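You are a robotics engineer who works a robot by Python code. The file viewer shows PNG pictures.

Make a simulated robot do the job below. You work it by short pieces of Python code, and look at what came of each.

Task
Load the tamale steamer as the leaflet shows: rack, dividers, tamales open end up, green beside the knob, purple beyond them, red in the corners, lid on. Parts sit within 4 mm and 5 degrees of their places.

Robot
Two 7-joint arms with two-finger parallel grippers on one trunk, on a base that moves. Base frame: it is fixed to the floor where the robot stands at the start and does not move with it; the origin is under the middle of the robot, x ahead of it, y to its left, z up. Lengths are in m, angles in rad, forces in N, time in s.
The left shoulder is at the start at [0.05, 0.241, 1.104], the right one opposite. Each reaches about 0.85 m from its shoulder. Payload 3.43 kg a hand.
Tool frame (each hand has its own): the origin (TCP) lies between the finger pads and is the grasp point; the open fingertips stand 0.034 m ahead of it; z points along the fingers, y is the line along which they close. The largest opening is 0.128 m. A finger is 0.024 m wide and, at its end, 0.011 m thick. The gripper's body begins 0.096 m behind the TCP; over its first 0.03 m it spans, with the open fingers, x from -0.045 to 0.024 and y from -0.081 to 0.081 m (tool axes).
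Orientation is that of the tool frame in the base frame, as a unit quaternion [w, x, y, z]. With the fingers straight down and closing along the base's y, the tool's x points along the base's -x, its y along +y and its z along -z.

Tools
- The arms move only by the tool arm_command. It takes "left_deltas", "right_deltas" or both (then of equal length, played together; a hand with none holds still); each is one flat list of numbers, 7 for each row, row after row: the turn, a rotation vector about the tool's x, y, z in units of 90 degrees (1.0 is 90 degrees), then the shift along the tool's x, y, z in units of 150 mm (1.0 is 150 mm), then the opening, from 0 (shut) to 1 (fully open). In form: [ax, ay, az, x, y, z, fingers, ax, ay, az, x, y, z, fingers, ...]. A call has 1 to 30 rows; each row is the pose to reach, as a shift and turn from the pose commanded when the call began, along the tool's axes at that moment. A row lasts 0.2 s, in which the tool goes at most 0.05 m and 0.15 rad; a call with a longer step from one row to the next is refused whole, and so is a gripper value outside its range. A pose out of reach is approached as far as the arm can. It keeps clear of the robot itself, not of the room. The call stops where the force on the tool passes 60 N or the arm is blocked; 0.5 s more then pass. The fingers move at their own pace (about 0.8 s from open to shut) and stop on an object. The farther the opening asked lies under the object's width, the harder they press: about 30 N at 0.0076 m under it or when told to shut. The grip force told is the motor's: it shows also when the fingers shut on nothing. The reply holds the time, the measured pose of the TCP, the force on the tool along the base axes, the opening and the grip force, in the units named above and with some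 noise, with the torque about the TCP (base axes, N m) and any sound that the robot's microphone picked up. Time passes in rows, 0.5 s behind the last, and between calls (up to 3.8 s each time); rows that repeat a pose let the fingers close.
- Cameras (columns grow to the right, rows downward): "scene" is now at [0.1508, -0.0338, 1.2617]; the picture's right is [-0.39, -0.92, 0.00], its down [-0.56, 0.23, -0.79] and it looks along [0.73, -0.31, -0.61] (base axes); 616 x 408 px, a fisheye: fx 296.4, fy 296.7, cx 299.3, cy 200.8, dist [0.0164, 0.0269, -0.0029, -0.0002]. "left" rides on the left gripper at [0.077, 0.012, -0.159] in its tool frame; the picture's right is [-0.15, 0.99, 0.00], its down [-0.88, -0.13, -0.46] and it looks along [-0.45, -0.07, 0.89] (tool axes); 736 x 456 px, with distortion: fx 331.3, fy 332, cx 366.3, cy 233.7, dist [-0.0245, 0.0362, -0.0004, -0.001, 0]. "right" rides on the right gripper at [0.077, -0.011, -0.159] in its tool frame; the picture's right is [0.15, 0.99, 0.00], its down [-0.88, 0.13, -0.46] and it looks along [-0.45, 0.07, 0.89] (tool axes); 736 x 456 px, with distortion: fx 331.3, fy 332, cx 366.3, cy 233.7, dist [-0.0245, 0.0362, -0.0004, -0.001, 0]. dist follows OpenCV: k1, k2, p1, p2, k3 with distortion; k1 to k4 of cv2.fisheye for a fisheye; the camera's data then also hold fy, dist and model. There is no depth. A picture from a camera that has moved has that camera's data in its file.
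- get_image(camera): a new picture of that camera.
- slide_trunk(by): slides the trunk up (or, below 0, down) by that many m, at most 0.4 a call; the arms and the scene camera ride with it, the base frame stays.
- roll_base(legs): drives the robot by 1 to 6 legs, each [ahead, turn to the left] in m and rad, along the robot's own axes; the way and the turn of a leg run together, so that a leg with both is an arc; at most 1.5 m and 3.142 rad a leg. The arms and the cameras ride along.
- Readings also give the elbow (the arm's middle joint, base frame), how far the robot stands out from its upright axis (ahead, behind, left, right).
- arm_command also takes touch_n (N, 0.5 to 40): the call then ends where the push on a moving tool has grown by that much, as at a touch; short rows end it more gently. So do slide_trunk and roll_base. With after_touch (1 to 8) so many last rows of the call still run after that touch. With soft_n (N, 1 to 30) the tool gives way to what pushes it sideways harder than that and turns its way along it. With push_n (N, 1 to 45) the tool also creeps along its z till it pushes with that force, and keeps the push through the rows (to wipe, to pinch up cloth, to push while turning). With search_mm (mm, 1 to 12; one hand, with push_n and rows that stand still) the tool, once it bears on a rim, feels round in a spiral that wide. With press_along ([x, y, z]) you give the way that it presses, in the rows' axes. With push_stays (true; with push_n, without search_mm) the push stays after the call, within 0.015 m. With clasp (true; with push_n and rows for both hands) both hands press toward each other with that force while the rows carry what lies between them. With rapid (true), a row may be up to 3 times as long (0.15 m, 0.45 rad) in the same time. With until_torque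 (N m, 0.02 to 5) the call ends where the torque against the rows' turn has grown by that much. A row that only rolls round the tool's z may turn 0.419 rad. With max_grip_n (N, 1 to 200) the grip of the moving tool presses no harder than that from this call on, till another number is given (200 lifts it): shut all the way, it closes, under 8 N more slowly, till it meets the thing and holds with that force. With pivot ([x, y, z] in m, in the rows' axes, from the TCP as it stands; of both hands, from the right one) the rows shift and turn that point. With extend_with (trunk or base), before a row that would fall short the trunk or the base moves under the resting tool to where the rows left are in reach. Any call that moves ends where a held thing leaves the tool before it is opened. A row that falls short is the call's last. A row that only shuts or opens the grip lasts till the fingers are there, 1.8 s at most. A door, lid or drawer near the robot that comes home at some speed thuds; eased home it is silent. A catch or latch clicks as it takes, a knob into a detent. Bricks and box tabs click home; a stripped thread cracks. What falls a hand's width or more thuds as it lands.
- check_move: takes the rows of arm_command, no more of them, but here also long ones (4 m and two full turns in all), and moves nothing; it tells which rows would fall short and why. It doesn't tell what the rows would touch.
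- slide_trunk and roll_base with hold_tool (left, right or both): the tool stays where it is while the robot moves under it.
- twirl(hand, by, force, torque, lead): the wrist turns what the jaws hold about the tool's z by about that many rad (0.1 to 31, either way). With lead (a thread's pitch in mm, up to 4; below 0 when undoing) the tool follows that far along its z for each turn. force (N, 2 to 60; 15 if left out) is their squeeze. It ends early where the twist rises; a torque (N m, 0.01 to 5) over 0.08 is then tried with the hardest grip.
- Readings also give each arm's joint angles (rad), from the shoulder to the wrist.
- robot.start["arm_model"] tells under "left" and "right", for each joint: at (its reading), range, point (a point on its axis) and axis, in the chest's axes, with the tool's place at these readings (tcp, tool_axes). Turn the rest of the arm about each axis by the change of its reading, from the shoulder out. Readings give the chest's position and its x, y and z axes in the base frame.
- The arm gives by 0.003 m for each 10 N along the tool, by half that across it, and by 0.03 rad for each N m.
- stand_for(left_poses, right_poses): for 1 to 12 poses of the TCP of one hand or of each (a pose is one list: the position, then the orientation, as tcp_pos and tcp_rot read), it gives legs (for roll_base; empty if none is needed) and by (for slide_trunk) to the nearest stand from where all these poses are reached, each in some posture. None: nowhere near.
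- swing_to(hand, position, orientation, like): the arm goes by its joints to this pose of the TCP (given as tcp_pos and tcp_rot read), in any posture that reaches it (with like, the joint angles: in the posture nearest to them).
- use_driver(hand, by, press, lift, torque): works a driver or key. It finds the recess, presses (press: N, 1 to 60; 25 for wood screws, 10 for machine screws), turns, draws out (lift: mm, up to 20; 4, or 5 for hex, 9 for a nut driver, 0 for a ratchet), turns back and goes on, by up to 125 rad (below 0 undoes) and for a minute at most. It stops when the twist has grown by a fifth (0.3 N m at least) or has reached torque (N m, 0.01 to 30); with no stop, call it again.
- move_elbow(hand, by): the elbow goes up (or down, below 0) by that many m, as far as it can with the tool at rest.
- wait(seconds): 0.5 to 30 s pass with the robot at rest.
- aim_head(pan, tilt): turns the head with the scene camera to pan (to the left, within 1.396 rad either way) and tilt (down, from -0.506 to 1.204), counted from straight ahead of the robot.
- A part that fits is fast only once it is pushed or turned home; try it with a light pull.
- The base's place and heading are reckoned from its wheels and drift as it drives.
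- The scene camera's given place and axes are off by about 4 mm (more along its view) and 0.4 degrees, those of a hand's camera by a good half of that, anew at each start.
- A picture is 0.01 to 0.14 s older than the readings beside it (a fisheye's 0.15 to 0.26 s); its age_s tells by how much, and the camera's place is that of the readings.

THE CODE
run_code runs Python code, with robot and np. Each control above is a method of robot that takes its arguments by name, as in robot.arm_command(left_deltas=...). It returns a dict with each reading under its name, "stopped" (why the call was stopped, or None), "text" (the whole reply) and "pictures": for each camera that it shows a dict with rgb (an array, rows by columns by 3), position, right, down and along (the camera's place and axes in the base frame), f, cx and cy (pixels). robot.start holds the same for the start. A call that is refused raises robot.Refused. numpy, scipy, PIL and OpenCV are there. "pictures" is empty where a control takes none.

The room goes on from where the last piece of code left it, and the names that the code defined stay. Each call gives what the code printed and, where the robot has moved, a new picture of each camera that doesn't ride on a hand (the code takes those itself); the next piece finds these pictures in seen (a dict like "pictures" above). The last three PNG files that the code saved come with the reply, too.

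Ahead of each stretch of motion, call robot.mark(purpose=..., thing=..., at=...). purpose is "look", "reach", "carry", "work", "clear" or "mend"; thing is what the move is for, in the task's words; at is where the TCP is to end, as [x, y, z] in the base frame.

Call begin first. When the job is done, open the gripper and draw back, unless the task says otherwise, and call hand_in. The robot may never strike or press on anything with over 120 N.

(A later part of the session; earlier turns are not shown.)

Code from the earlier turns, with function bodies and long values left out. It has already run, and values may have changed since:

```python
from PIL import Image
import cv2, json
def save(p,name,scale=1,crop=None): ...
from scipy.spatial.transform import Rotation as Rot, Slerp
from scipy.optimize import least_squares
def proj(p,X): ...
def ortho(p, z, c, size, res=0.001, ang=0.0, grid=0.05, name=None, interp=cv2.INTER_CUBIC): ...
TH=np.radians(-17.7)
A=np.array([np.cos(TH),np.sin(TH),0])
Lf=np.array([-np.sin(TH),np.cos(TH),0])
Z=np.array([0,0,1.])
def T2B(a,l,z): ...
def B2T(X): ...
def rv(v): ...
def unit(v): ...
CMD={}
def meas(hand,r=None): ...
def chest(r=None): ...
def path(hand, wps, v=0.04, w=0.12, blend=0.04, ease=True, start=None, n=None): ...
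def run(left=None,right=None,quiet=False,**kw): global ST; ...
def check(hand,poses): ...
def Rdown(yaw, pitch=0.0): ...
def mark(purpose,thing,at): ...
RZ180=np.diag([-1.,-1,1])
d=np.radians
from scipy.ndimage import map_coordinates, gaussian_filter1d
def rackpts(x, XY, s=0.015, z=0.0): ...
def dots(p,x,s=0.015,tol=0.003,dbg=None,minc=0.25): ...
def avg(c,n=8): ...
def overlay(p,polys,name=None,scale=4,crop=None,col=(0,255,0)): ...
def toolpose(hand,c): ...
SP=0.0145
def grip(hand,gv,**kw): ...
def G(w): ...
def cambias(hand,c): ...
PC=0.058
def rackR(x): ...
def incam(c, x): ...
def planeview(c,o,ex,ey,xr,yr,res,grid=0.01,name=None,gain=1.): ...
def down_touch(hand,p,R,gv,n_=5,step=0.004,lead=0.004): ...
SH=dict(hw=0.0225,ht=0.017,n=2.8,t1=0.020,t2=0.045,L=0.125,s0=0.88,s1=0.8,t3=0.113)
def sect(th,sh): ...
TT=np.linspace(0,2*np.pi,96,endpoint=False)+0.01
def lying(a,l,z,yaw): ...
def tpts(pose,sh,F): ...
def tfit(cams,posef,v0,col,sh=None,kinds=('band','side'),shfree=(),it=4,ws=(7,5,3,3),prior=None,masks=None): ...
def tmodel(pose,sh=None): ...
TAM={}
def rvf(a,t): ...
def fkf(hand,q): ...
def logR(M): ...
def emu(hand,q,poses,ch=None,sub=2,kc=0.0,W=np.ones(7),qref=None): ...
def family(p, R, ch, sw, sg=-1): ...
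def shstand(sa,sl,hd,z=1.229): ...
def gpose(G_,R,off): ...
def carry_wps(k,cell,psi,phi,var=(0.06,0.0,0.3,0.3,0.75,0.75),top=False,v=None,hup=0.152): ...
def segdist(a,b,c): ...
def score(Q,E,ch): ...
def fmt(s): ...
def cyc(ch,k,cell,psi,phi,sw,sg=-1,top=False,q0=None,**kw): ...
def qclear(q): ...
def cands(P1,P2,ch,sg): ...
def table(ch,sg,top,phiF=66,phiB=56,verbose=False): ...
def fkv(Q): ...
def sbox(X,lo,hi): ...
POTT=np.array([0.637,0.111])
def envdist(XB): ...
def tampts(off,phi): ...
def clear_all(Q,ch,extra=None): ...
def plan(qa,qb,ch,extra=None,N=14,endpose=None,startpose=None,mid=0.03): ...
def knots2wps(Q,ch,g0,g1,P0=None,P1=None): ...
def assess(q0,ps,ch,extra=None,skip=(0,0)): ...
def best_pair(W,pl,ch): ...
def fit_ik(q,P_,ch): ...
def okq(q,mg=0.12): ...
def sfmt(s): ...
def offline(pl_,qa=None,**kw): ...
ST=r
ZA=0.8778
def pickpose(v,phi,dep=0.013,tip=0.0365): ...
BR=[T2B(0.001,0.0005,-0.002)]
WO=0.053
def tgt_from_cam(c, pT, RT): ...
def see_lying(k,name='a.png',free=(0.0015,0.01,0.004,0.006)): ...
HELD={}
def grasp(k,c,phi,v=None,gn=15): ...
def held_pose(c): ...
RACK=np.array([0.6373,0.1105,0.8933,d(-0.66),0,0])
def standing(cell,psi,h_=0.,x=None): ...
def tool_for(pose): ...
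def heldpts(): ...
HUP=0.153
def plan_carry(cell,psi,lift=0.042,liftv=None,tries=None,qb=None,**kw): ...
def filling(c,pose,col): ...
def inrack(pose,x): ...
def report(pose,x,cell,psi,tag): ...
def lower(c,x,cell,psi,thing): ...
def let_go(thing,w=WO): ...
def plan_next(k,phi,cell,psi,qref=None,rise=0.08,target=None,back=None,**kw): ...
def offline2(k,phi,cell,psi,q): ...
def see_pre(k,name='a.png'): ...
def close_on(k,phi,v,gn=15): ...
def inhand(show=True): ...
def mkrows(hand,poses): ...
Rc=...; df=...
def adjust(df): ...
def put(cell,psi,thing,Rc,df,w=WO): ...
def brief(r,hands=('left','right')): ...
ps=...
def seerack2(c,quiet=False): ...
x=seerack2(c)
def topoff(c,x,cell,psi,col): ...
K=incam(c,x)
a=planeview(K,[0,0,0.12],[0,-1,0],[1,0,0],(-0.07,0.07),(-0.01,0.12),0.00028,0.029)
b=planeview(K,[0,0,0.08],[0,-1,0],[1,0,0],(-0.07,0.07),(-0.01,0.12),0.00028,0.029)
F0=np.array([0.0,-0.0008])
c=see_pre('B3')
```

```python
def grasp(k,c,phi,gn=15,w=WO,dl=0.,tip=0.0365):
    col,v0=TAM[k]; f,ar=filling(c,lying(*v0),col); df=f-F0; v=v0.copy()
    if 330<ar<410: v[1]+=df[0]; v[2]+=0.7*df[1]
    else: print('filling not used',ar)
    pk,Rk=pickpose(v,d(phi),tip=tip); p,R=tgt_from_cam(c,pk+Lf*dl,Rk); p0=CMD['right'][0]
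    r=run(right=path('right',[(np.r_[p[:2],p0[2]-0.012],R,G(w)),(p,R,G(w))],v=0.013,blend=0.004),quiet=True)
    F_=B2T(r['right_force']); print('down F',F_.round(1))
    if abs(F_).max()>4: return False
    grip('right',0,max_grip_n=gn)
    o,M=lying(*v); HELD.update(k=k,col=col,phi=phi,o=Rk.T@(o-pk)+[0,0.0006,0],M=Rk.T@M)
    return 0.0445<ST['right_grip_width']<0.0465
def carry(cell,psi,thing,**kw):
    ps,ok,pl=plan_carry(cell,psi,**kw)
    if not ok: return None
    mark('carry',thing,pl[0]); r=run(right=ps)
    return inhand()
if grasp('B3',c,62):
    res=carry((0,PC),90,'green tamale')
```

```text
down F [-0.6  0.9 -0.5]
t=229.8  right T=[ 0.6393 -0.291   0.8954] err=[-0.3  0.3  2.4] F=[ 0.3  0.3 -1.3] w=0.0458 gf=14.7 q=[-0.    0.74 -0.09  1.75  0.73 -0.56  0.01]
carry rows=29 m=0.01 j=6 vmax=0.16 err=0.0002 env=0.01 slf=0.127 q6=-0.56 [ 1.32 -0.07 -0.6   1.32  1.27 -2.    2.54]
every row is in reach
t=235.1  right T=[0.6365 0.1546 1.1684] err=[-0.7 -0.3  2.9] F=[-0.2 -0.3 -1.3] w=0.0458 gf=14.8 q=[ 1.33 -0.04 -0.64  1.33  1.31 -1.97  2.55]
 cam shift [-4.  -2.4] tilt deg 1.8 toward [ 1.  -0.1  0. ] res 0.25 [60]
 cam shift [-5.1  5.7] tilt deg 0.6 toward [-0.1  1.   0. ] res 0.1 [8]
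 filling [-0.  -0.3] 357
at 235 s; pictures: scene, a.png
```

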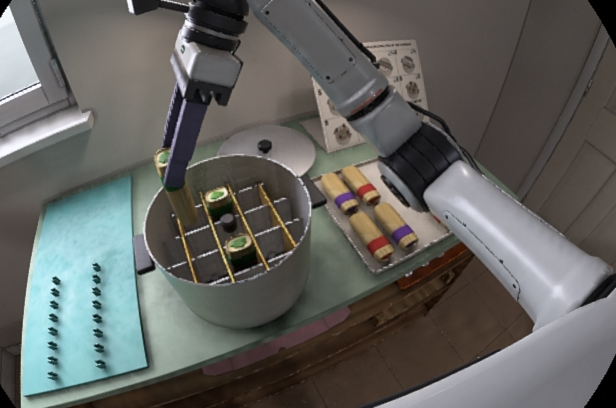

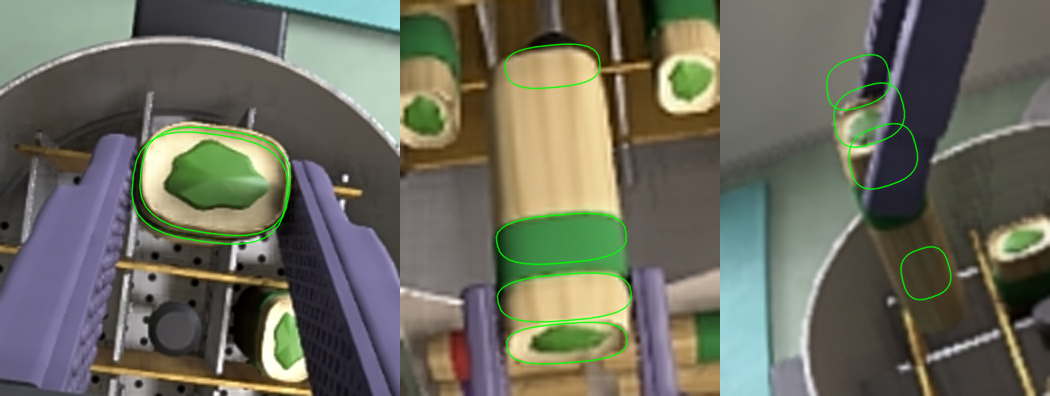

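```python
def tilt_by_outline(c,pose,col):
    u=pose[1][:,2]; view=unit(pose[0]+0.06*u-c['position']); e1=unit(np.cross(view,u))
    S_=sect(TT,SH)@pose[1][:,:2].T; hwid=(S_@e1).max(); i=np.argmax(S_@e1); dep=S_[i]-hwid*e1
    xs=np.arange(-0.04,0.04,0.0002); ts=np.arange(-0.02,0.135,0.001); X=pose[0]+xs[None,:,None]*e1+ts[:,None,None]*u+np.clip(xs/hwid,-1,1)[None,:,None]*dep
    uv=proj(c,X.reshape(-1,3)).reshape(len(ts),len(xs),2).astype(np.float32); I=cv2.remap(np.asarray(c['rgb'],np.float32),uv[...,0],uv[...,1],cv2.INTER_CUBIC)
    Gm=np.linalg.norm(np.gradient(gaussian_filter1d(np.sqrt(np.clip(I,1,None)),2,axis=1),axis=1),axis=2); Gm=np.minimum(Gm,np.percentile(Gm,97))
    rows=np.where((ts>0.045)&(ts<0.102))[0]; best=(-1,)
    for sl in np.arange(-0.07,0.0701,0.002):
        pr=np.mean([np.interp(xs+sl*(ts[r_]-0.075),xs,Gm[r_]) for r_ in rows],0)
        for w in(hwid-0.0012,hwid-0.0006,hwid):
            sc=np.interp(xs-w,xs,pr)+np.interp(xs+w,xs,pr); sc[abs(xs)>0.009]=0; j=np.argmax(sc)
            if sc[j]>best[0]: best=(sc[j],sl,xs[j],w)
    return e1,best,I
Rc,df,out=res; pose=held_pose(Rc); ims=[]
for c in(avg('left',12),avg('scene',12)):
    e1,b,I=tilt_by_outline(c,pose,'G'); print(B2T(e1).round(1),'tilt',round(np.degrees(b[1]),1),'centre',round(b[2]*1000,1),round(b[3]*1000,1),round(b[0],2))
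    ims.append(cv2.resize(np.clip(I,0,255).astype(np.uint8),(400,465)))
Image.fromarray(np.hstack(ims)).save('a.png')
```

```text
[ 1.  -0.1  0. ] tilt 0.3 centre -2.0 21.6 1.1
[-0.1  1.   0. ] tilt 0.9 centre -2.0 16.2 0.4
at 235 s; pictures: a.png
```

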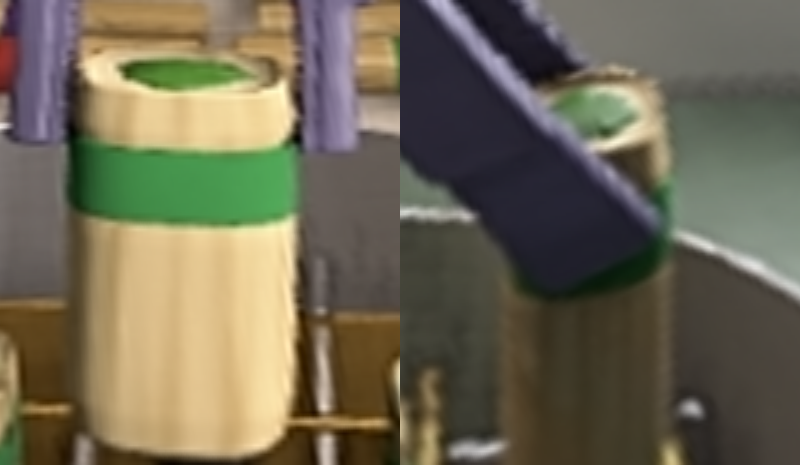

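```python
def lower(c,x,cell,psi,thing):
    report(held_pose(c),x,np.array(cell),psi,'above')
    pT,RT=tool_for(standing(cell,d(psi),0,x)); p,R=tgt_from_cam(c,pT,RT); p0=CMD['right'][0]
    mark('work',thing,p)
    ps=path('right',[(np.r_[p[:2],p0[2]-0.006],R,0),(p+Z*0.06,R,0),(p+Z*0.008,R,0)],v=0.016,blend=0.003)
    t=check('right',ps+[(p-Z*0.006,R,0)])
    if 'every' not in t: print(t); return None
    r=run(right=ps,quiet=True)
    if r['stopped']: return None
    F_=B2T(r['right_force']); print('F',F_.round(1))
    if F_[2]>2.5: print('EARLY TOUCH'); return None
    r=down_touch('right',p-Z*0.005,R,0,2.5,step=0.003,lead=0.002)
    c2=avg('right',6); x2=seerack2(c2)
    if x2 is None: x2=x
    report(held_pose(c2),x2,np.array(cell),psi,'down'); return c2,x2
def put(cell,psi,thing,Rc,df,w=WO,x=None,true_cell=None):
    adjust(df); x=seerack2(Rc) if x is None else x
    if x is None: return False
    res=lower(Rc,x,cell,psi,thing)
    if res is None: return False
    c2,x2=res; o,M=inrack(held_pose(c2),x2); h_=(o+M[:,2]*SH['L'])[2]
    if abs(h_)>0.004: print('NOT DOWN'); return False
    c=let_go(thing,w); x3=seerack2(c,True); print('stands at',topoff(c,x2 if x3 is None else x3,true_cell or cell,psi,HELD['col'])); return True
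ok=put((0,PC),90,'green tamale',Rc,df)
vB=TAM['B4'][1]; oB,MB=lying(*vB)
def flip_poses(pitch,t,slot):
    R1_=Rdown(vB[3]-np.pi,d(pitch))@RZ180; st=(0.012-0.012*abs(np.sin(d(pitch))))/np.cos(d(pitch))
    p1=oB+MB[:,2]*t-(0.034-st)*R1_[:,2]
    o2,M2=lying(*slot); Dm=M2@MB.T; return (p1,R1_),(o2+Dm@(p1-oB),Dm@R1_)
SLOT=np.array([0.4975,-0.286,ZA,d(-2.1)])
for pitch,t in((10,0.06),(18,0.06),(18,0.075),(25,0.06)):
    P1,P2=flip_poses(pitch,t,SLOT)
    for P_ in(P1,P2):
        Cq=cands((P_[0]+Z*0.05,P_[1]),P_,chest(),-1); print(pitch,t,len(Cq),Cq[len(Cq)//2].round(2) if len(Cq) else '',Cq[:,6].min().round(1) if len(Cq) else '',Cq[:,6].max().round(1) if len(Cq) else '')
```

```text
rack 15 [2.7 1.5 2.7] [-0.    0.08  0.07] res 0.1
above top [-1.8 -0.4] bottom [-1.1  0.1] h 152.8 yaw -0.1
F [ 1.5 -0.2 -1.5]
t=239.1 STOP:stopped in row 4 (right hand): the force on the tool changed by as much as  right T=[0.6399 0.1563 1.019 ] err=[ 1.   0.8 11.2] F=[ 1.8 -1.  -0.1] w=0.0458 gf=14.5 q=[ 1.13  0.13 -0.92  1.42  1.32 -1.65  2.46]
rack 12 [3.5 0.7 1.5] [-0.16  0.14 -0.08] res 0.09
down top [0.8 1.5] bottom [0.6 1.3] h 2.8 yaw 0.4
after release: top moved mm [ 0.4 -0.2] area 360 w 0.0536
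stands at (array([-0.1,  1.4]), 369)
10 0.06 10 [ 1.05  0.39  0.01  0.83  0.27 -1.75  2.69] 2.2 2.9
10 0.06 6 [ 1.78  0.87 -2.07  1.34  1.82 -1.46  0.2 ] -0.9 0.2
18 0.06 9 [ 0.91  0.32  0.23  1.07  0.18 -1.75  2.62] 2.0 2.9
18 0.06 5 [ 1.7   0.75 -2.    1.13  1.85 -1.61  0.13] 0.1 0.2
18 0.075 9 [ 0.86  0.32  0.25  1.16  0.19 -1.8   2.61] 1.9 2.9
18 0.075 5 [ 1.67  0.7  -1.98  1.03  1.85 -1.63  0.09] 0.0 0.1
25 0.06 8 [ 0.8   0.32  0.28  1.23  0.26 -1.71  2.61] 1.7 2.8
25 0.06 4 [ 1.71  0.6  -2.16  0.91  2.   -1.68  0.02] -0.0 0.1
at 240 s; pictures: scene
```

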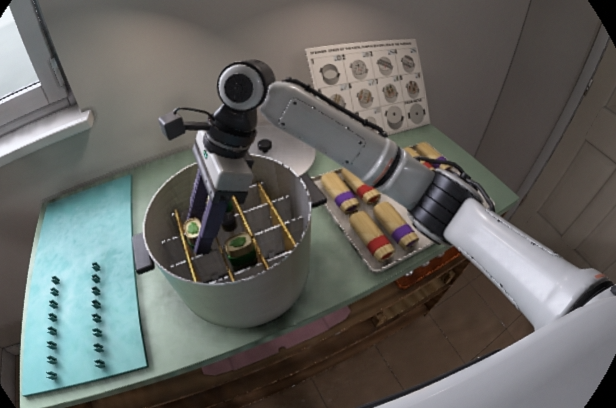

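```python
P1,P2=flip_poses(10,0.06,SLOT)
pre=(P1[0]+Z*0.05+Lf*0.003-BR[0]*[0,0,1],P1[1],G(0.051))
ps,ok,qe=plan_next(None,None,None,None,target=pre,qref=np.array([1.6,0.8,-1.4,0.9,1.4,-1.4,2.7]))
def yawpath(Pa,Pb,sgn,g_,lift=0.05,n=6):
    dy=Rot.from_matrix(Pb[1]@Pa[1].T).as_rotvec()[2]
    if np.sign(dy)!=sgn: dy+=sgn*2*np.pi
    return [(Pa[0]+Z*lift*0.8,Pa[1],g_)]+[(Pa[0]+(Pb[0]-Pa[0])*s+Z*lift,rv(Z*dy*s)@Pa[1],g_) for s in np.linspace(0,1,n+1)[1:]]+[(Pb[0]+Z*0.012,Pb[1],g_)]
q1=fit_ik(qe,P1,chest())
for sgn in(1,-1):
    pp=path('right',yawpath(P1,P2,sgn,0),start=P1+(0,),w=0.14,blend=0.012); Qe,s=assess(q1,pp,chest(),None,(3,4)); print(sgn,sfmt(s),Qe[-1].round(2))
```

```text
return rows=17 m=0.05 j=7 vmax=0.08 err=0.0002 env=0.018 slf=0.156 q6=-1.57 [ 1.18  0.67 -0.78  0.85  1.02 -1.57  2.96]
every row is in reach
1 rows=26 m=0.07 j=7 vmax=0.13 err=0.0002 env=0.01 slf=0.23 q6=-1.46 [ 1.09  0.85 -1.05  1.31  1.26 -1.8   0.18]
-1 rows=26 m=0.0 j=2 vmax=0.49 err=0.3953 env=0.01 slf=0.106 q6=-1.2 [ 1.55 -0.4   1.7   2.51 -1.08 -1.63  3.  ]
at 240 s; pictures: scene
```

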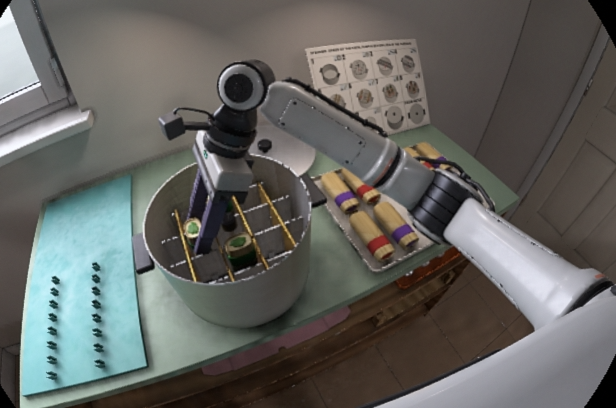

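```python
mark('reach','green tamale',P1[0])
r=run(right=ps)
c=avg('right',8); fits={}
for k in('B4','B5'):
    col,v0=TAM[k]; v,_,e,n_=tfit([c],lambda v:lying(v[0],v[1],ZA,v[2]),v0[[0,1,3]],col,ws=(8,5,3,3),prior=[0.01,0.01,0.03]); fits[k]=np.r_[v[:2],ZA,v[2]]
    print(k,v[:2],((v-v0[[0,1,3]])[:2]*1000).round(1),np.degrees(v[2]).round(1),round(e,2),n_)
print(B2T(toolpose('right',c)[0]),B2T(cambias('right',c)[0]))
_=ortho(c,ZA,T2B(0.69,-0.38,0),(0.2,0.16),0.00025,TH,0.01,'a.png')
```

```text
t=243.9  right T=[ 0.6772 -0.3669  0.954 ] err=[-1.5 -0.6  0.6] F=[-0.2 -1.7 -0.1] w=0.0516 gf=0.0 q=[ 1.18  0.68 -0.78  0.85  1.02 -1.57  2.96]
B4 [ 0.7427 -0.3733] [-0.1 -2. ] 178.4 0.27 [28]
B5 [ 0.6355 -0.4259] [-0.1 -2.8] -2.0 0.68 [26]
[ 0.6802 -0.3666  0.9533] [ 0.0015 -0.0003 -0.0001]
at 244 s; pictures: scene, a.png
```

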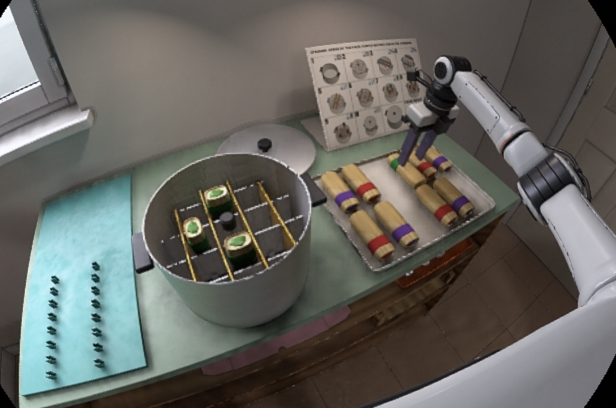

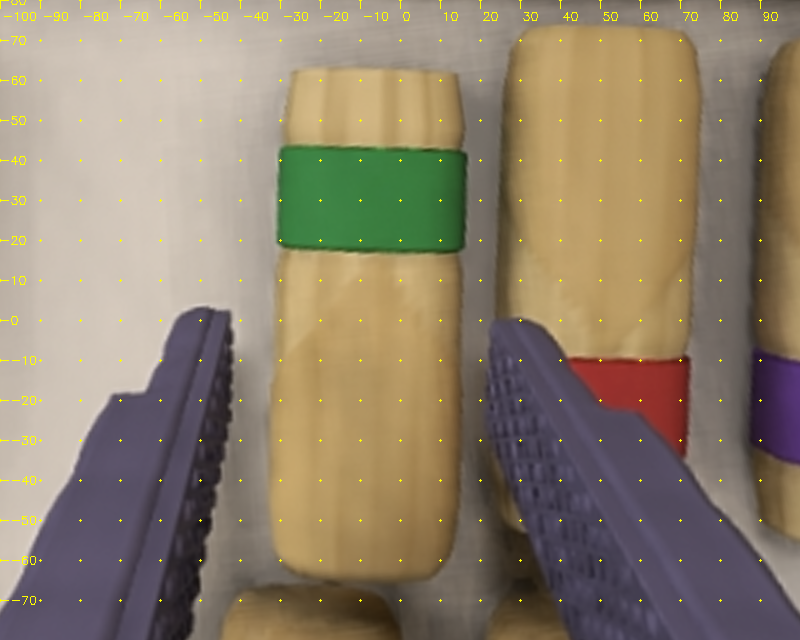

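```python
vB=np.array([0.7427,-0.3735,ZA,d(178.4)]); oB,MB=lying(*vB)
P1,_=flip_poses(10,0.06,SLOT); dl=-0.3679-B2T(P1[0])[1]; print(dl)
pA,R=tgt_from_cam(c,P1[0]+Lf*dl,P1[1]); p0=CMD['right'][0]; gw=G(0.051)
ps=path('right',[(np.r_[pA[:2],p0[2]-0.008],R,gw),(pA+Z*0.024,R,gw)],v=0.01,blend=0.003,ease=False)
ps+=path('right',[(pA+Z*0.015+Lf*0.0022,R,gw),(pA+Lf*0.003,R,gw)],v=0.004,blend=0.002,start=ps[-1],ease=False)
r=run(right=ps)
if abs(np.array(r['right_force'])).max()<5:
    grip('right',0,max_grip_n=15)
    c=avg('right',8); _=ortho(c,ZA,T2B(0.69,-0.38,0),(0.2,0.16),0.00025,TH,0.01,'a.png')
    v,_,e,n_=tfit([c],lambda v:lying(v[0],v[1],ZA,v[2]),[0.7427,-0.367,d(178.4)],'G',kinds=('band',),ws=(8,5,3,3),prior=[0.01,0.01,0.1]); print(v[:2],np.degrees(v[2]),e,n_,B2T(toolpose('right',c)[0]))
```

```text
0.0038086721738474494
t=246.3  right T=[ 0.676  -0.3645  0.9026] err=[-1.1  0.   1.2] F=[ 0.4 -0.8  0. ] w=0.0516 gf=0.1 q=[ 1.11  0.65 -0.78  0.8   1.   -1.48  2.92]
t=247.4  right T=[ 0.6759 -0.365   0.9025] err=[-1.2 -0.4  1.1] F=[ 0.3  0.5 -0.2] w=0.0455 gf=13.9 q=[ 1.11  0.65 -0.78  0.8   1.   -1.48  2.92]
[ 0.7427 -0.3675] 178.90131302832214 0.08749562927365062 [6] [ 0.6792 -0.3656  0.9009]
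at 247 s; pictures: scene, a.png
```

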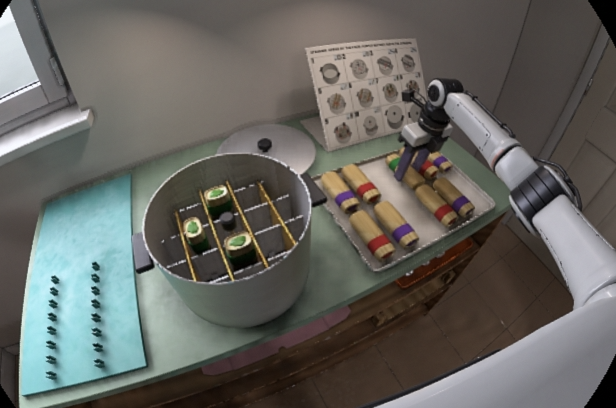

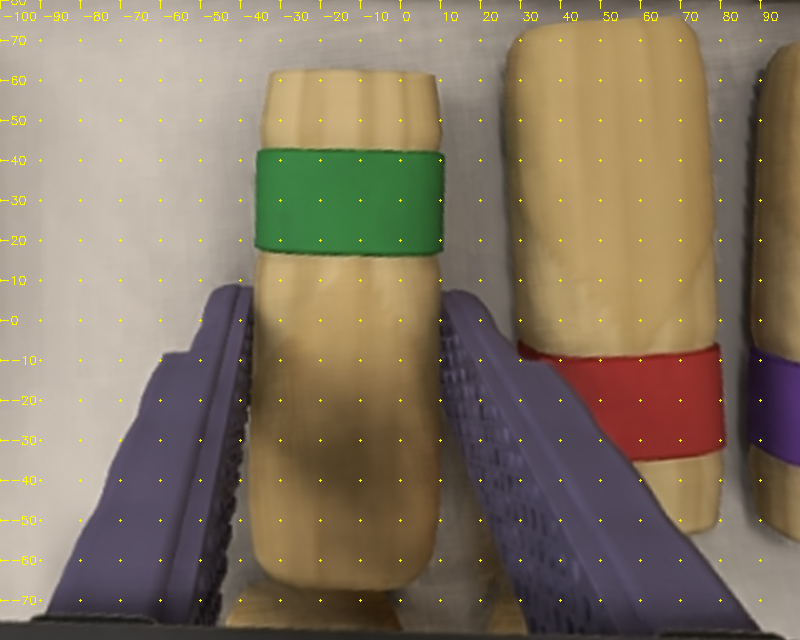

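```python
vB=np.array([0.7427,-0.3675,ZA,d(178.6)]); oB,MB=lying(*vB); pt,Rt=toolpose('right',c)
HELD.update(k='B4',col='G',o=Rt.T@(oB-pt),M=Rt.T@MB)
pT,RT=tool_for(lying(*SLOT)); Pa=(CMD['right'][0].copy(),CMD['right'][1])
Rb=RT@Rt.T@Pa[1]; Pb=(np.r_[(pT+T2B(0.001,0,0))[:2],Pa[0][2]],rv(Z*Rot.from_matrix(Rb@Pa[1].T).as_rotvec()[2])@Pa[1])
wp=yawpath(Pa,Pb,1,0); wp[-1]=(Pb[0]+Z*0.042,Pb[1],0)
ps=path('right',wp,w=0.135,blend=0.012); t=check('right',ps); print(t)
if 'every' in t:
    mark('carry','green tamale',Pb[0]); r=run(right=ps)
    c=avg('right',8); fits={}
    for k in('F2','F4'):
        col,v0=TAM[k]; v,_,e,n_=tfit([c],lambda v:lying(v[0],v[1],ZA,v[2]),v0[[0,1,3]],col,kinds=('band',),ws=(8,5,3,3),prior=[0.01,0.01,0.01]); print(k,((v-v0[[0,1,3]])[:2]*1000).round(1),round(e,2),n_)
    o,M=held_pose(c); print(B2T(o),np.degrees(np.arctan2(M[:,2]@Lf,M[:,2]@A)),np.degrees(M[2,2]))
    _=ortho(c,ZA,T2B(0.55,-0.286,0),(0.22,0.16),0.0003,TH,0.01,'a.png')
```

```text
every row is in reach
t=253.0  right T=[ 0.5615 -0.2897  0.946 ] err=[-0.5 -1.1  2.6] F=[-0.3  0.4 -0.8] w=0.0455 gf=14.7 q=[ 1.14  0.86 -1.03  1.33  1.29 -1.86  0.2 ]
F2 [1.7 1. ] 0.3 [48]
F4 [ 1.7 -0.2] 0.36 [48]
[ 0.4978 -0.2848  0.9197] -2.389196381421766 -0.09858440540035739
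at 253 s; pictures: scene, a.png
```

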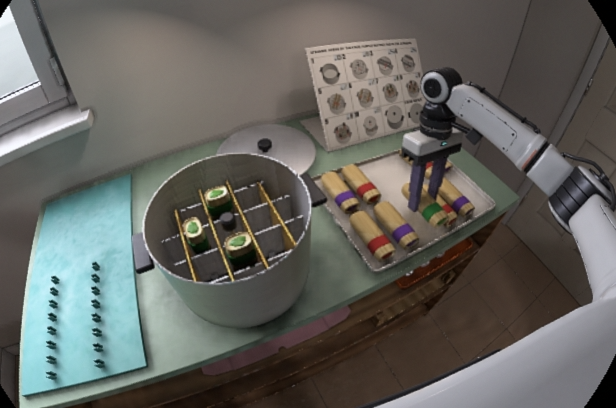

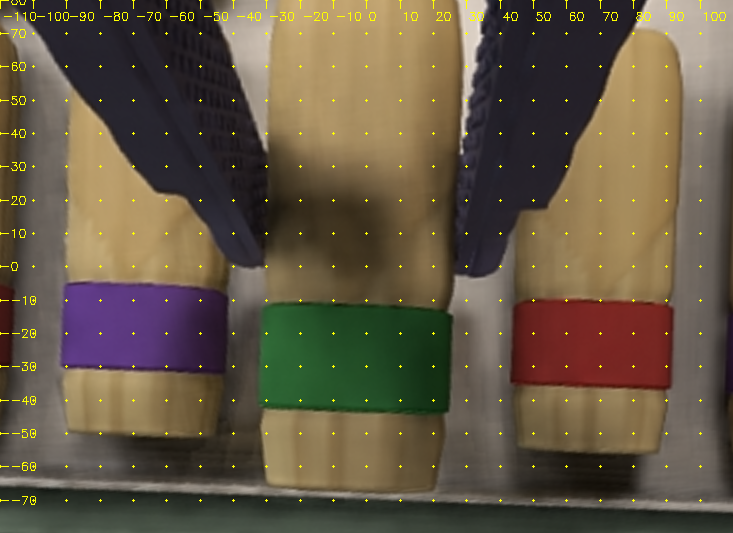

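```python
p0,R0,_=CMD['right']; p=p0+T2B(0.002,-0.0007,-0.042)
r=run(right=path('right',[(np.r_[p[:2],p0[2]-0.006],R0,0),(p+Z*0.008,R0,0)],v=0.012,blend=0.003),quiet=True)
r=down_touch('right',p-Z*0.005,R0,0,2.5,step=0.003,lead=0.002)
p0,R0,_=CMD['right']; run(right=[(p0,R0,G(WO))],quiet=True)
c=avg('right',8); print(B2T(held_pose(c)[0]))
v,_,e,n_=tfit([c],lambda v:lying(v[0],v[1],ZA,v[2]),[0.4995,-0.2855,d(-2.4)],'G',kinds=('band',),ws=(8,5,3,3),prior=[0.01,0.01,0.03]); print(v[:2],np.degrees(v[2]),e,n_)
v4,_,e,n_=tfit([c],lambda v:lying(v[0],v[1],ZA,v[2]),TAM['F4'][1][[0,1,3]],'R',kinds=('band',),ws=(8,5,3,3),prior=[0.01,0.01,0.01]); off=v4[:2]-TAM['F4'][1][:2]; print(off)
TAM['G4']=('G',np.r_[v[:2]-off,ZA,v[2]]); print(TAM['G4'])
ps,ok,qe=plan_next('G4',68,(0,-PC),270,rise=0.04)
if ok:
    mark('reach','green tamale',pickpose(TAM['G4'][1],d(68))[0]); r=run(right=ps); c=see_pre('G4')
```

```text
t=255.9 STOP:stopped in row 5 (right hand): the force on the tool changed by as much as  right T=[ 0.5638 -0.2889  0.904 ] err=[-0.1  0.5  7.6] F=[ 0.   0.6 -0.6] w=0.0455 gf=14.5 q=[ 1.08  0.84 -1.05  1.28  1.25 -1.78  0.16]
[ 0.5003 -0.2865  0.8793]
[ 0.4995 -0.2858] -2.3660671679513405 0.5145584159417149 [6]
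[ 0.0024 -0.0008]
('G', array([ 0.4971, -0.2849,  0.8778, -0.0413]))
return rows=17 m=0.18 j=6 vmax=0.49 err=0.0003 env=0.019 slf=0.223 q6=-0.16 [-0.84  0.93  0.4   2.17  0.57 -0.22  0.37]
every row is in reach
   next carry G4 270 rows=32 m=0.01 j=6 vmax=0.23 err=0.0003 env=0.01 slf=0.145 q6=-0.13 [ 2.  -0.1 -1.6  1.1  1.7 -2.  -0.7]
t=260.7  right T=[ 0.4952 -0.2868  0.9413] err=[-1.3 -1.4  0.6] F=[-0.1 -0.3  0. ] w=0.0537 gf=0.1 q=[-0.84  0.91  0.41  2.17  0.64 -0.24  0.29]
G4 filling offset (wide=left, up) mm [-1.7  0. ] area 369 cam bias [ 0.002  0.001 -0.002]
at 261 s; pictures: scene, a.png
```

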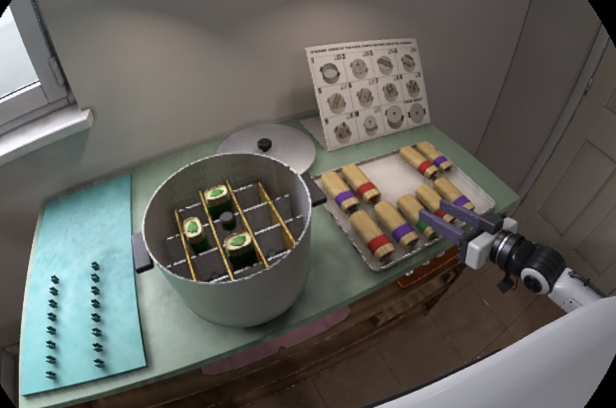

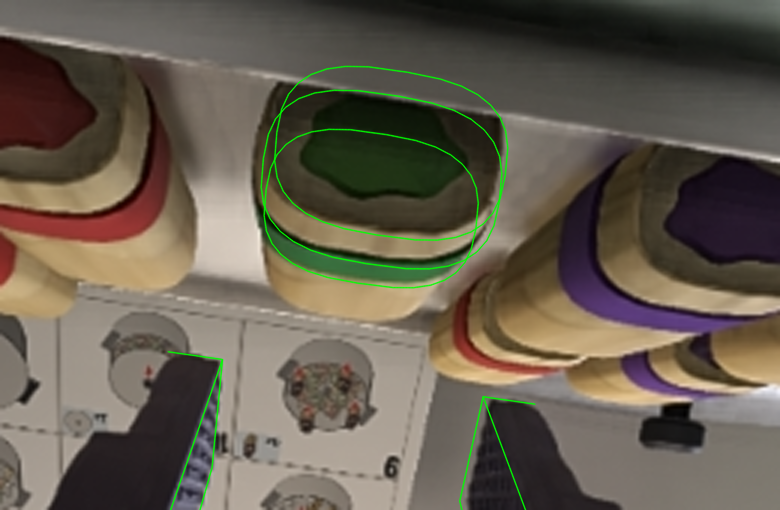

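```python
def inhand(show=True):
    Rc=avg('right',8); col=HELD['col']; pose=held_pose(Rc); f,ar=filling(Rc,pose,col); df=f-F0; ims=[]; out=[]
    for nm in('left','scene'):
        e1,b,I=tilt_by_outline(avg(nm,10),pose,col); out.append((e1,b))
        print(' ',nm,'toward',B2T(e1).round(1),'tilt',round(np.degrees(b[1]),1),'centre',round(b[2]*1000,1),'score',round(b[0],2))
        im=cv2.resize(np.clip(I*1.2,0,255).astype(np.uint8),(200,388)); 
        for sg in(-1,1): cv2.line(im,(int(round(100+(b[2]+sg*b[3]-b[1]*0.03)*2500)),162),(int(round(100+(b[2]+sg*b[3]+b[1]*0.03)*2500)),312),(0,255,0),1)
        ims.append(im)
    print('  filling',(df*1000).round(1),round(ar))
    u=proj(Rc,pose[0]).astype(int); ims.append(overlay(Rc,tmodel(pose)[:2],None,2,(u[0]-110,u[1]-97,u[0]+110,u[1]+97)))
    Image.fromarray(np.hstack(ims)).save('a.png'); return Rc,df,out
if grasp('G4',c,68):
    res=carry((0,-PC),270,'green tamale')
```

```text
down F [-0.6  0.5  0.6]
t=263.4  right T=[ 0.4949 -0.2882  0.8904] err=[-0.6 -0.6 -0.3] F=[-0.3 -0.2 -0.4] w=0.0452 gf=14.6 q=[-0.75  0.87  0.24  2.03  0.59 -0.11  0.24]
carry rows=33 m=0.0 j=6 vmax=0.23 err=0.0003 env=0.01 slf=0.145 q6=-0.11 [ 1.95 -0.07 -1.6   1.07  1.69 -2.   -0.69]
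every row is in reach
t=269.4  right T=[0.6375 0.0627 1.167 ] err=[ 0.2 -0.7  1.2] F=[-0.6  0.2 -0.3] w=0.0452 gf=14.3 q=[ 1.97 -0.07 -1.64  1.08  1.72 -1.99 -0.7 ]
  left toward [ 1. -0. -0.] tilt -0.5 centre 1.0 score 0.76
  scene toward [ 0.3  1.  -0. ] tilt 2.6 centre 2.2 score 0.49
  filling [-0.1  1.1] 384
at 269 s; pictures: scene, a.png
```

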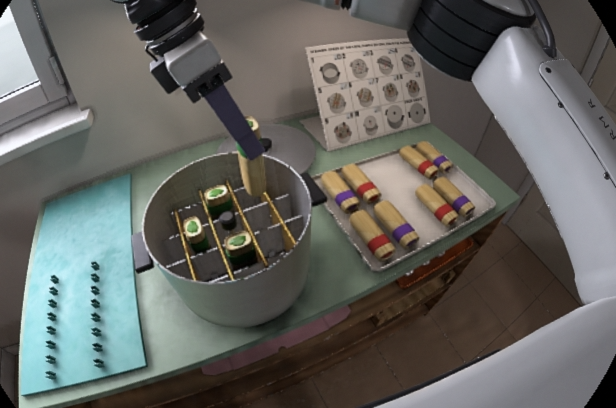

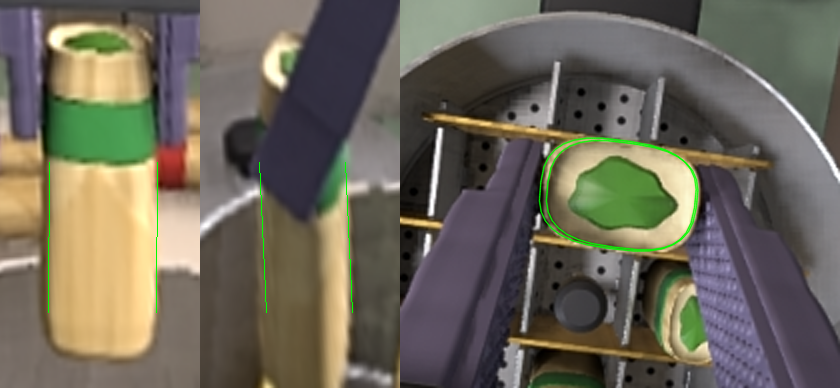

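```python
Rc,df,out=res
if put((0,-PC),270,'green tamale',Rc,df):
    c=avg('right',8); x=seerack2(c,True)
    for cell,psi in(((-PC,0),180),((PC,0),360)): print(cell,topoff(c,x,cell,psi,'G'))
    ps,ok,qe=plan_next('F1',71,(PC,-PC),90,qref=np.array([1.2,1.2,-2.3,2.3,-0.9,-1.15,2.2]))
    offline2('F1',71,(-PC,-PC),180,qe); offline2('F1',71,(-PC,PC),90,qe)
    ps2,ok2,qe2=plan_next('F4',71,(PC,-PC),90); offline2('F4',68,(-PC,-PC),180,qe2)
```

```text
rack 25 [ 1.  -2.2  0.4] [ 0.08 -0.09 -0.07] res 0.09
above top [-1.1  1. ] bottom [-1.6  0.5] h 151.5 yaw -0.0
F [ 0.9 -0.  -1. ]
t=273.7 STOP:stopped in row 5 (right hand): the force on the tool changed by as much as  right T=[0.6387 0.0629 1.0111] err=[0.1 0.7 1.8] F=[-0.3  0.4  0.7] w=0.0452 gf=14.5 q=[ 1.84 -0.06 -1.95  1.25  1.76 -1.62 -0.56]
rack 17 [ 1.1 -1.7  1.4] [-0.02 -0.1  -0.05] res 0.1
down top [0.3 0.1] bottom [ 1.1 -0. ] h -3.7 yaw 0.0
after release: top moved mm [-0.  -1.3] area 385 w 0.0538
stands at (array([ 0.6, -1.2]), 368)
(-0.058, 0) (array([2.7, 4.1]), 828)
(0.058, 0) (array([-0.6,  8.9]), 626)
return rows=24 m=0.0 j=3 vmax=0.18 err=0.0002 env=0.009 slf=0.093 q6=-1.12 [ 1.5   1.3  -2.56  2.4  -0.84 -1.12  2.11]
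every row is in reach
   next carry F1 90 rows=29 m=0.01 j=3 vmax=0.15 err=0.0003 env=-0.008 slf=0.092 q6=-1.16 [ 1.7  0.2 -1.2  1.   1.7 -1.8  2.2]
   next carry F1 180 rows=28 m=0.0 j=6 vmax=0.2 err=0.0003 env=-0.004 slf=0.092 q6=-1.16 [ 1.9  0.1 -1.5  1.1  2.1 -2.   0.9]
   next carry F1 90 rows=29 m=0.01 j=3 vmax=0.15 err=0.0003 env=0.01 slf=0.092 q6=-1.16 [ 1.7  0.2 -1.2  1.5  1.8 -1.7  2.8]
return rows=32 m=0.16 j=5 vmax=0.23 err=0.0002 env=0.013 slf=0.147 q6=-0.07 [-0.93  1.05  0.48  1.95  2.67 -0.07 -1.62]
every row is in reach
   next carry F4 90 rows=37 m=0.0 j=5 vmax=0.18 err=0.0003 env=0.01 slf=0.179 q6=-0.11 [ 1.9  0.2 -1.7  1.   2.2 -1.6  2.1]
   next carry F4 180 rows=40 m=0.0 j=5 vmax=0.16 err=0.0003 env=0.009 slf=0.163 q6=-0.05 [ 1.9  0.1 -1.6  1.   2.2 -2.   0.8]
at 275 s; pictures: scene
```

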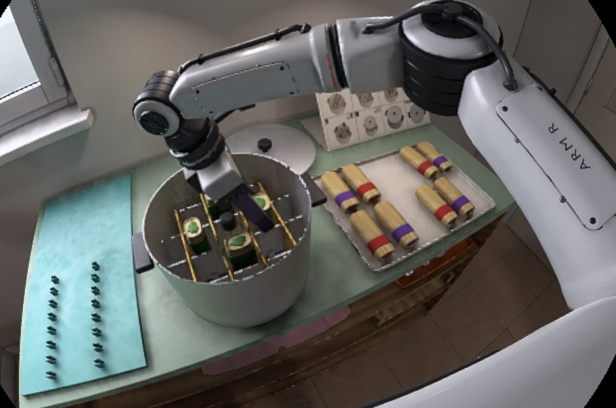

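```python
def plan_multi(qa,qb,ch,ex,up,P0,P1,q0,dn_to=None):
    best=None
    for N,mid,bump in((14,0.03,0),(18,0.04,0),(14,0.04,1),(18,0.05,1)):
        Qi=None
        Q=plan(qa,qb,ch,ex,endpose=up,N=N,mid=mid)
        W=knots2wps(Q,ch,0,0,P1,up)
        if bump:
            for i in range(1,len(W)-1):
                s=i/(len(W)-1); W[i]=(W[i][0]+(Z*0.02-Lf*0.025)*np.sin(np.pi*s),W[i][1],W[i][2])
        ps=path('right',W,start=P0,blend=0.012,v=0.042,w=0.13); dn=path('right',[dn_to],start=ps[-1],v=0.05)
        Qe,s=assess(q0,ps+dn,ch,ex,(3,len(dn))); env,_=clear_all(Qe[3:len(ps)+1],ch,ex); i,j=np.unravel_index(np.argmin(env),env.shape)
        print('   try',N,mid,bump,sfmt(s),'worst row',i+3,'point',j)
        if s['env']>0.007 and s['err']<0.002: return ps,dn,s,Qe
        if best is None or s['env']-10*s['err']>best[2]['env']-10*best[2]['err']: best=(ps,dn,s,Qe)
    return best
def offline2(k,phi,cell,psi,q):
    ch=chest(); v=TAM[k][1]; pk,Rk=pickpose(v,d(phi)); o,M=lying(*v); Ho,HM=Rk.T@(o-pk),Rk.T@M
    tf=lambda pose:(pose[0]-pose[1]@HM.T@Ho,pose[1]@HM.T,0.)
    q0=fit_ik(q,(pk,Rk),ch); P1=(pk+Z*0.042,Rk,0.); up=tf(standing(cell,d(psi),HUP)); pl=tf(standing(cell,d(psi),0)); qa=fit_ik(q0,P1,ch)
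    Cb=cands(up,pl,ch,-1); qb=Cb[np.argmin(np.linalg.norm(Cb-qa,axis=1))]; ex=np.array([np.r_[Ho+HM[:,2]*t,0.017] for t in(0.015,0.045,0.075,0.103)])
    ps,dn,s,Qe=plan_multi(qa,qb,ch,ex,up,(pk,Rk,0.),P1,q0,pl); print('   next carry',k,psi,sfmt(s),Qe[len(ps)].round(1))
def plan_carry(cell,psi,lift=0.042,**kw):
    ch=chest(); q0=np.array(ST['right_joint angles']); p0,R0,g0=CMD['right']
    P1=(p0+Z*lift,R0,0.); up=tool_for(standing(cell,d(psi),HUP))+(0.,); pl=tool_for(standing(cell,d(psi),0))+(0.,)
    qa=fit_ik(q0,P1,ch); Cb=cands(up,pl,ch,-1); qb=Cb[np.argmin(np.linalg.norm(Cb-qa,axis=1))]; ex=heldpts()
    ps,dn,s,Qe=plan_multi(qa,qb,ch,ex,up,tuple(CMD['right']),P1,q0,pl); n_=len(ps)
    t=check('right',[ps[i] for i in np.linspace(0,n_-1,min(n_,27)).round().astype(int)]+[dn[len(dn)//2],dn[-1]]); print(t[:300])
    return ps,('every row' in t and s['env']>0.004 and s['err']<0.002),pl
offline2('F1',71,(PC,-PC),90,qe)
```

```text
try 14 0.03 0 rows=29 m=0.01 j=3 vmax=0.15 err=0.0003 env=-0.008 slf=0.092 q6=-1.16 worst row 22 point 16
   try 18 0.04 0 rows=30 m=0.01 j=3 vmax=0.15 err=0.0003 env=-0.002 slf=0.092 q6=-1.16 worst row 23 point 16
   try 14 0.04 1 rows=30 m=0.01 j=3 vmax=0.16 err=0.0003 env=-0.005 slf=0.092 q6=-1.15 worst row 23 point 16
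   try 18 0.05 1 rows=31 m=0.01 j=3 vmax=0.15 err=0.0003 env=0.002 slf=0.092 q6=-1.15 worst row 24 point 16
   next carry F1 90 rows=31 m=0.01 j=3 vmax=0.15 err=0.0003 env=0.002 slf=0.092 q6=-1.15 [ 1.7  0.2 -1.3  1.   1.8 -1.8  2.2]
at 275 s; pictures: none, as the robot has not moved
```

```python
def rimlift(ps,ex):
    need=[]
    for p,R,_ in ps:
        X=B2T(p+ex[:,:3]@R.T); r_=np.linalg.norm(X[:,:2]-POTT,axis=1)
        need.append(max(0,(1.036+0.014-(X[:,2]-ex[:,3])-np.maximum(r_-0.185,0)*1.5-np.maximum(0.11-r_,0)*0.5).max()))
    need=np.array(need); need[:4]=0; need[-1]=0; n=len(need)
    out=np.array([max(need[j]*np.exp(-0.5*((i-j)/2.5)**2) for j in range(n)) for i in range(n)]); out[:3]*=[0,0.3,0.7]; out[-1]=0
    return [(p+Z*o,R,g_) for (p,R,g_),o in zip(ps,out)],out.max()
def stepok(P0,ps):
    a=[P0]+list(ps); return max(np.linalg.norm(y[0]-x[0]) for x,y in zip(a[:-1],a[1:]))<0.0495
def plan_multi(qa,qb,ch,ex,up,P0,P1,q0,dn_to=None):
    best=None
    for N,mid,v_ in((16,0.035,0.04),(18,0.05,0.038),(14,0.03,0.035)):
        Q=plan(qa,qb,ch,ex,endpose=up,N=N,mid=mid)
        ps=path('right',knots2wps(Q,ch,0,0,P1,up),start=P0,blend=0.012,v=v_,w=0.13); ps,mx=rimlift(ps,ex); dn=path('right',[dn_to],start=ps[-1],v=0.05)
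        Qe,s=assess(q0,ps+dn,ch,ex,(3,len(dn))); s['lift']=round(mx,3)
        if not stepok(P0,ps): continue
        if s['env']>0.007 and s['err']<0.002: print('carry',sfmt(s)); return ps,dn,s,Qe
        if best is None or s['env']-10*s['err']>best[2]['env']-10*best[2]['err']: best=(ps,dn,s,Qe)
    print('carry (weak)',sfmt(best[2])); return best
ps,ok,qe=plan_next('F1',71,(PC,-PC),90,qref=np.array([1.2,1.2,-2.3,2.3,-0.9,-1.15,2.2]))
if ok:
    mark('reach','red tamale',pickpose(TAM['F1'][1],d(71))[0]); r=run(right=ps); c=see_pre('F1')
```

```text
return rows=24 m=0.0 j=3 vmax=0.18 err=0.0002 env=0.009 slf=0.093 q6=-1.12 [ 1.5   1.3  -2.56  2.4  -0.84 -1.12  2.11]
every row is in reach
carry rows=30 m=0.01 j=3 vmax=0.15 err=0.0003 env=0.01 slf=0.092 q6=-1.16 lift=0.032
   next carry F1 90 rows=30 m=0.01 j=3 vmax=0.15 err=0.0003 env=0.01 slf=0.092 q6=-1.16 lift=0.032 [ 1.7  0.2 -1.2  1.   1.7 -1.8  2.2]
t=279.8  right T=[ 0.5001 -0.1549  0.9394] err=[-1.6 -0.5  0.2] F=[ 0.3 -0.   0.5] w=0.0538 gf=0.1 q=[ 1.15  1.39 -2.17  2.41 -0.83 -1.03  2.01]
F1 filling offset (wide=left, up) mm [-0.   0.6] area 373 cam bias [ 0.0003  0.001  -0.0017]
at 280 s; pictures: scene, a.png
```

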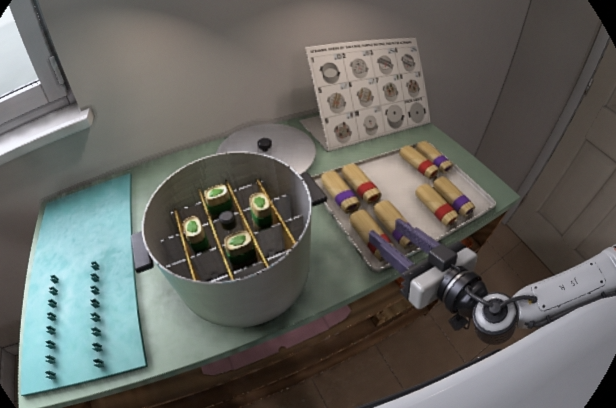

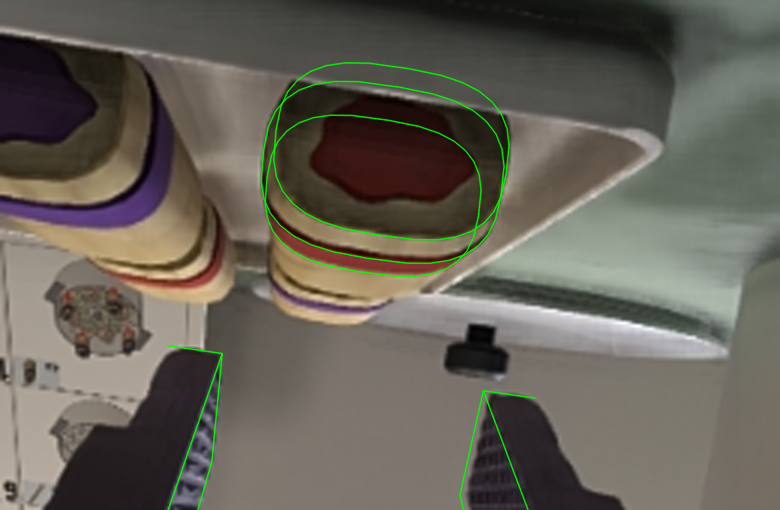

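```python
cellA=(PC+0.0015,-PC+0.001)
if grasp('F1',c,71,tip=0.0355):
    res=carry(cellA,90,'red tamale')
```

```text
down F [-0.4 -0.6 -0.8]
t=282.3  right T=[ 0.5007 -0.1554  0.8893] err=[-0.7 -0.6  0. ] F=[-0.6 -0.2  0.6] w=0.0457 gf=14.9 q=[ 1.03  1.27 -2.18  2.25 -0.95 -1.09  2.13]
carry rows=29 m=0.08 j=6 vmax=0.14 err=0.0003 env=0.01 slf=0.095 q6=-1.05 lift=0.036
every row is in reach
t=287.6  right T=[0.6941 0.0429 1.167 ] err=[-1.3 -0.5  0.1] F=[-0.1 -0.3 -0.4] w=0.0457 gf=15.1 q=[ 1.62  0.16 -1.02  0.98  1.57 -1.87  2.23]
  left toward [1.  0.1 0. ] tilt 0.0 centre -4.6 score 0.68
  scene toward [0.2 1.  0. ] tilt -1.6 centre -6.2 score 0.52
  filling [-0.1 -0.2] 379
at 288 s; pictures: scene, a.png
```

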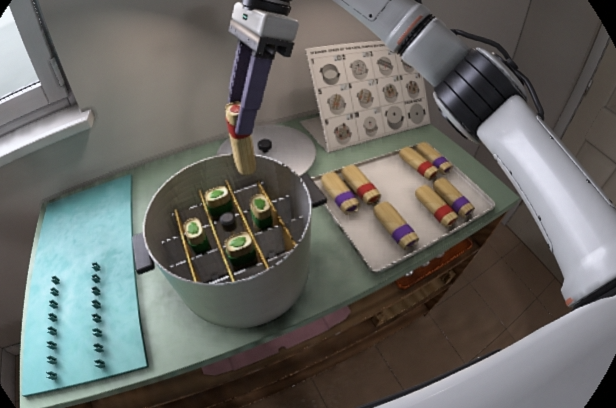

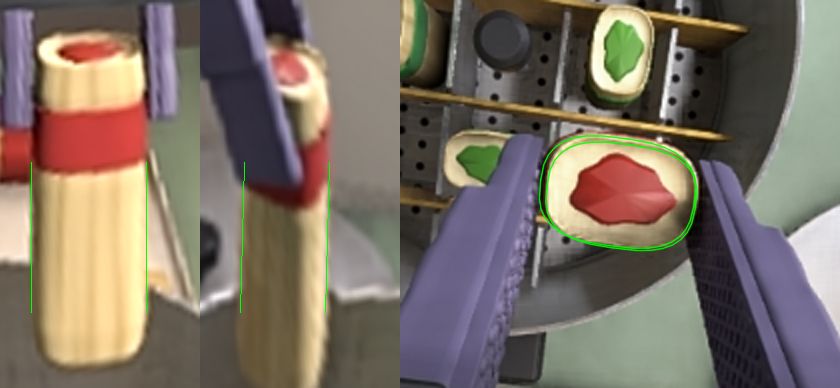

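```python
def tiltfix(Rc,e1,deg):
    p,R=toolpose('right',Rc); u=R@HELD['M'][:,2]; HELD['M']=R.T@rv(np.cross(u,e1)*d(deg))@R@HELD['M']
Rc,df,out=res
tiltfix(Rc,out[1][0],-1.2); HELD['o']=HELD['o']-HELD['M'][:,2]*0.0015
WR=0.0495
if put(cellA,90,'red tamale',Rc,df,w=WR,true_cell=(PC,-PC)):
    c=avg('right',6); save(c,'a.png',2,(150,60,600,330))
```

```text
rack 34 [3.7 2.8 2. ] [-0.11  0.06 -0.09] res 0.1
above top [-2.1 -1.5] bottom [-2.7 -3.8] h 150.9 yaw -0.1
F [ 0.3 -0.  -1.7]
t=291.6 STOP:stopped in row 5 (right hand): the force on the tool changed by as much as  right T=[0.6962 0.0455 1.0164] err=[-1.5  0.5  5.6] F=[-1.8 -0.   0.4] w=0.0457 gf=14.7 q=[ 1.34  0.25 -1.1   1.14  1.48 -1.64  2.19]
rack 16 [3.  1.9 2.6] [-0.09  0.04 -0.03] res 0.06
down top [-0.5  1.3] bottom [-1.1  1.8] h 1.5 yaw -0.0
after release: top moved mm [-1.5 -3.5] area 361 w 0.0494
stands at (array([0.8, 5. ]), 349)
at 293 s; pictures: scene, a.png
```

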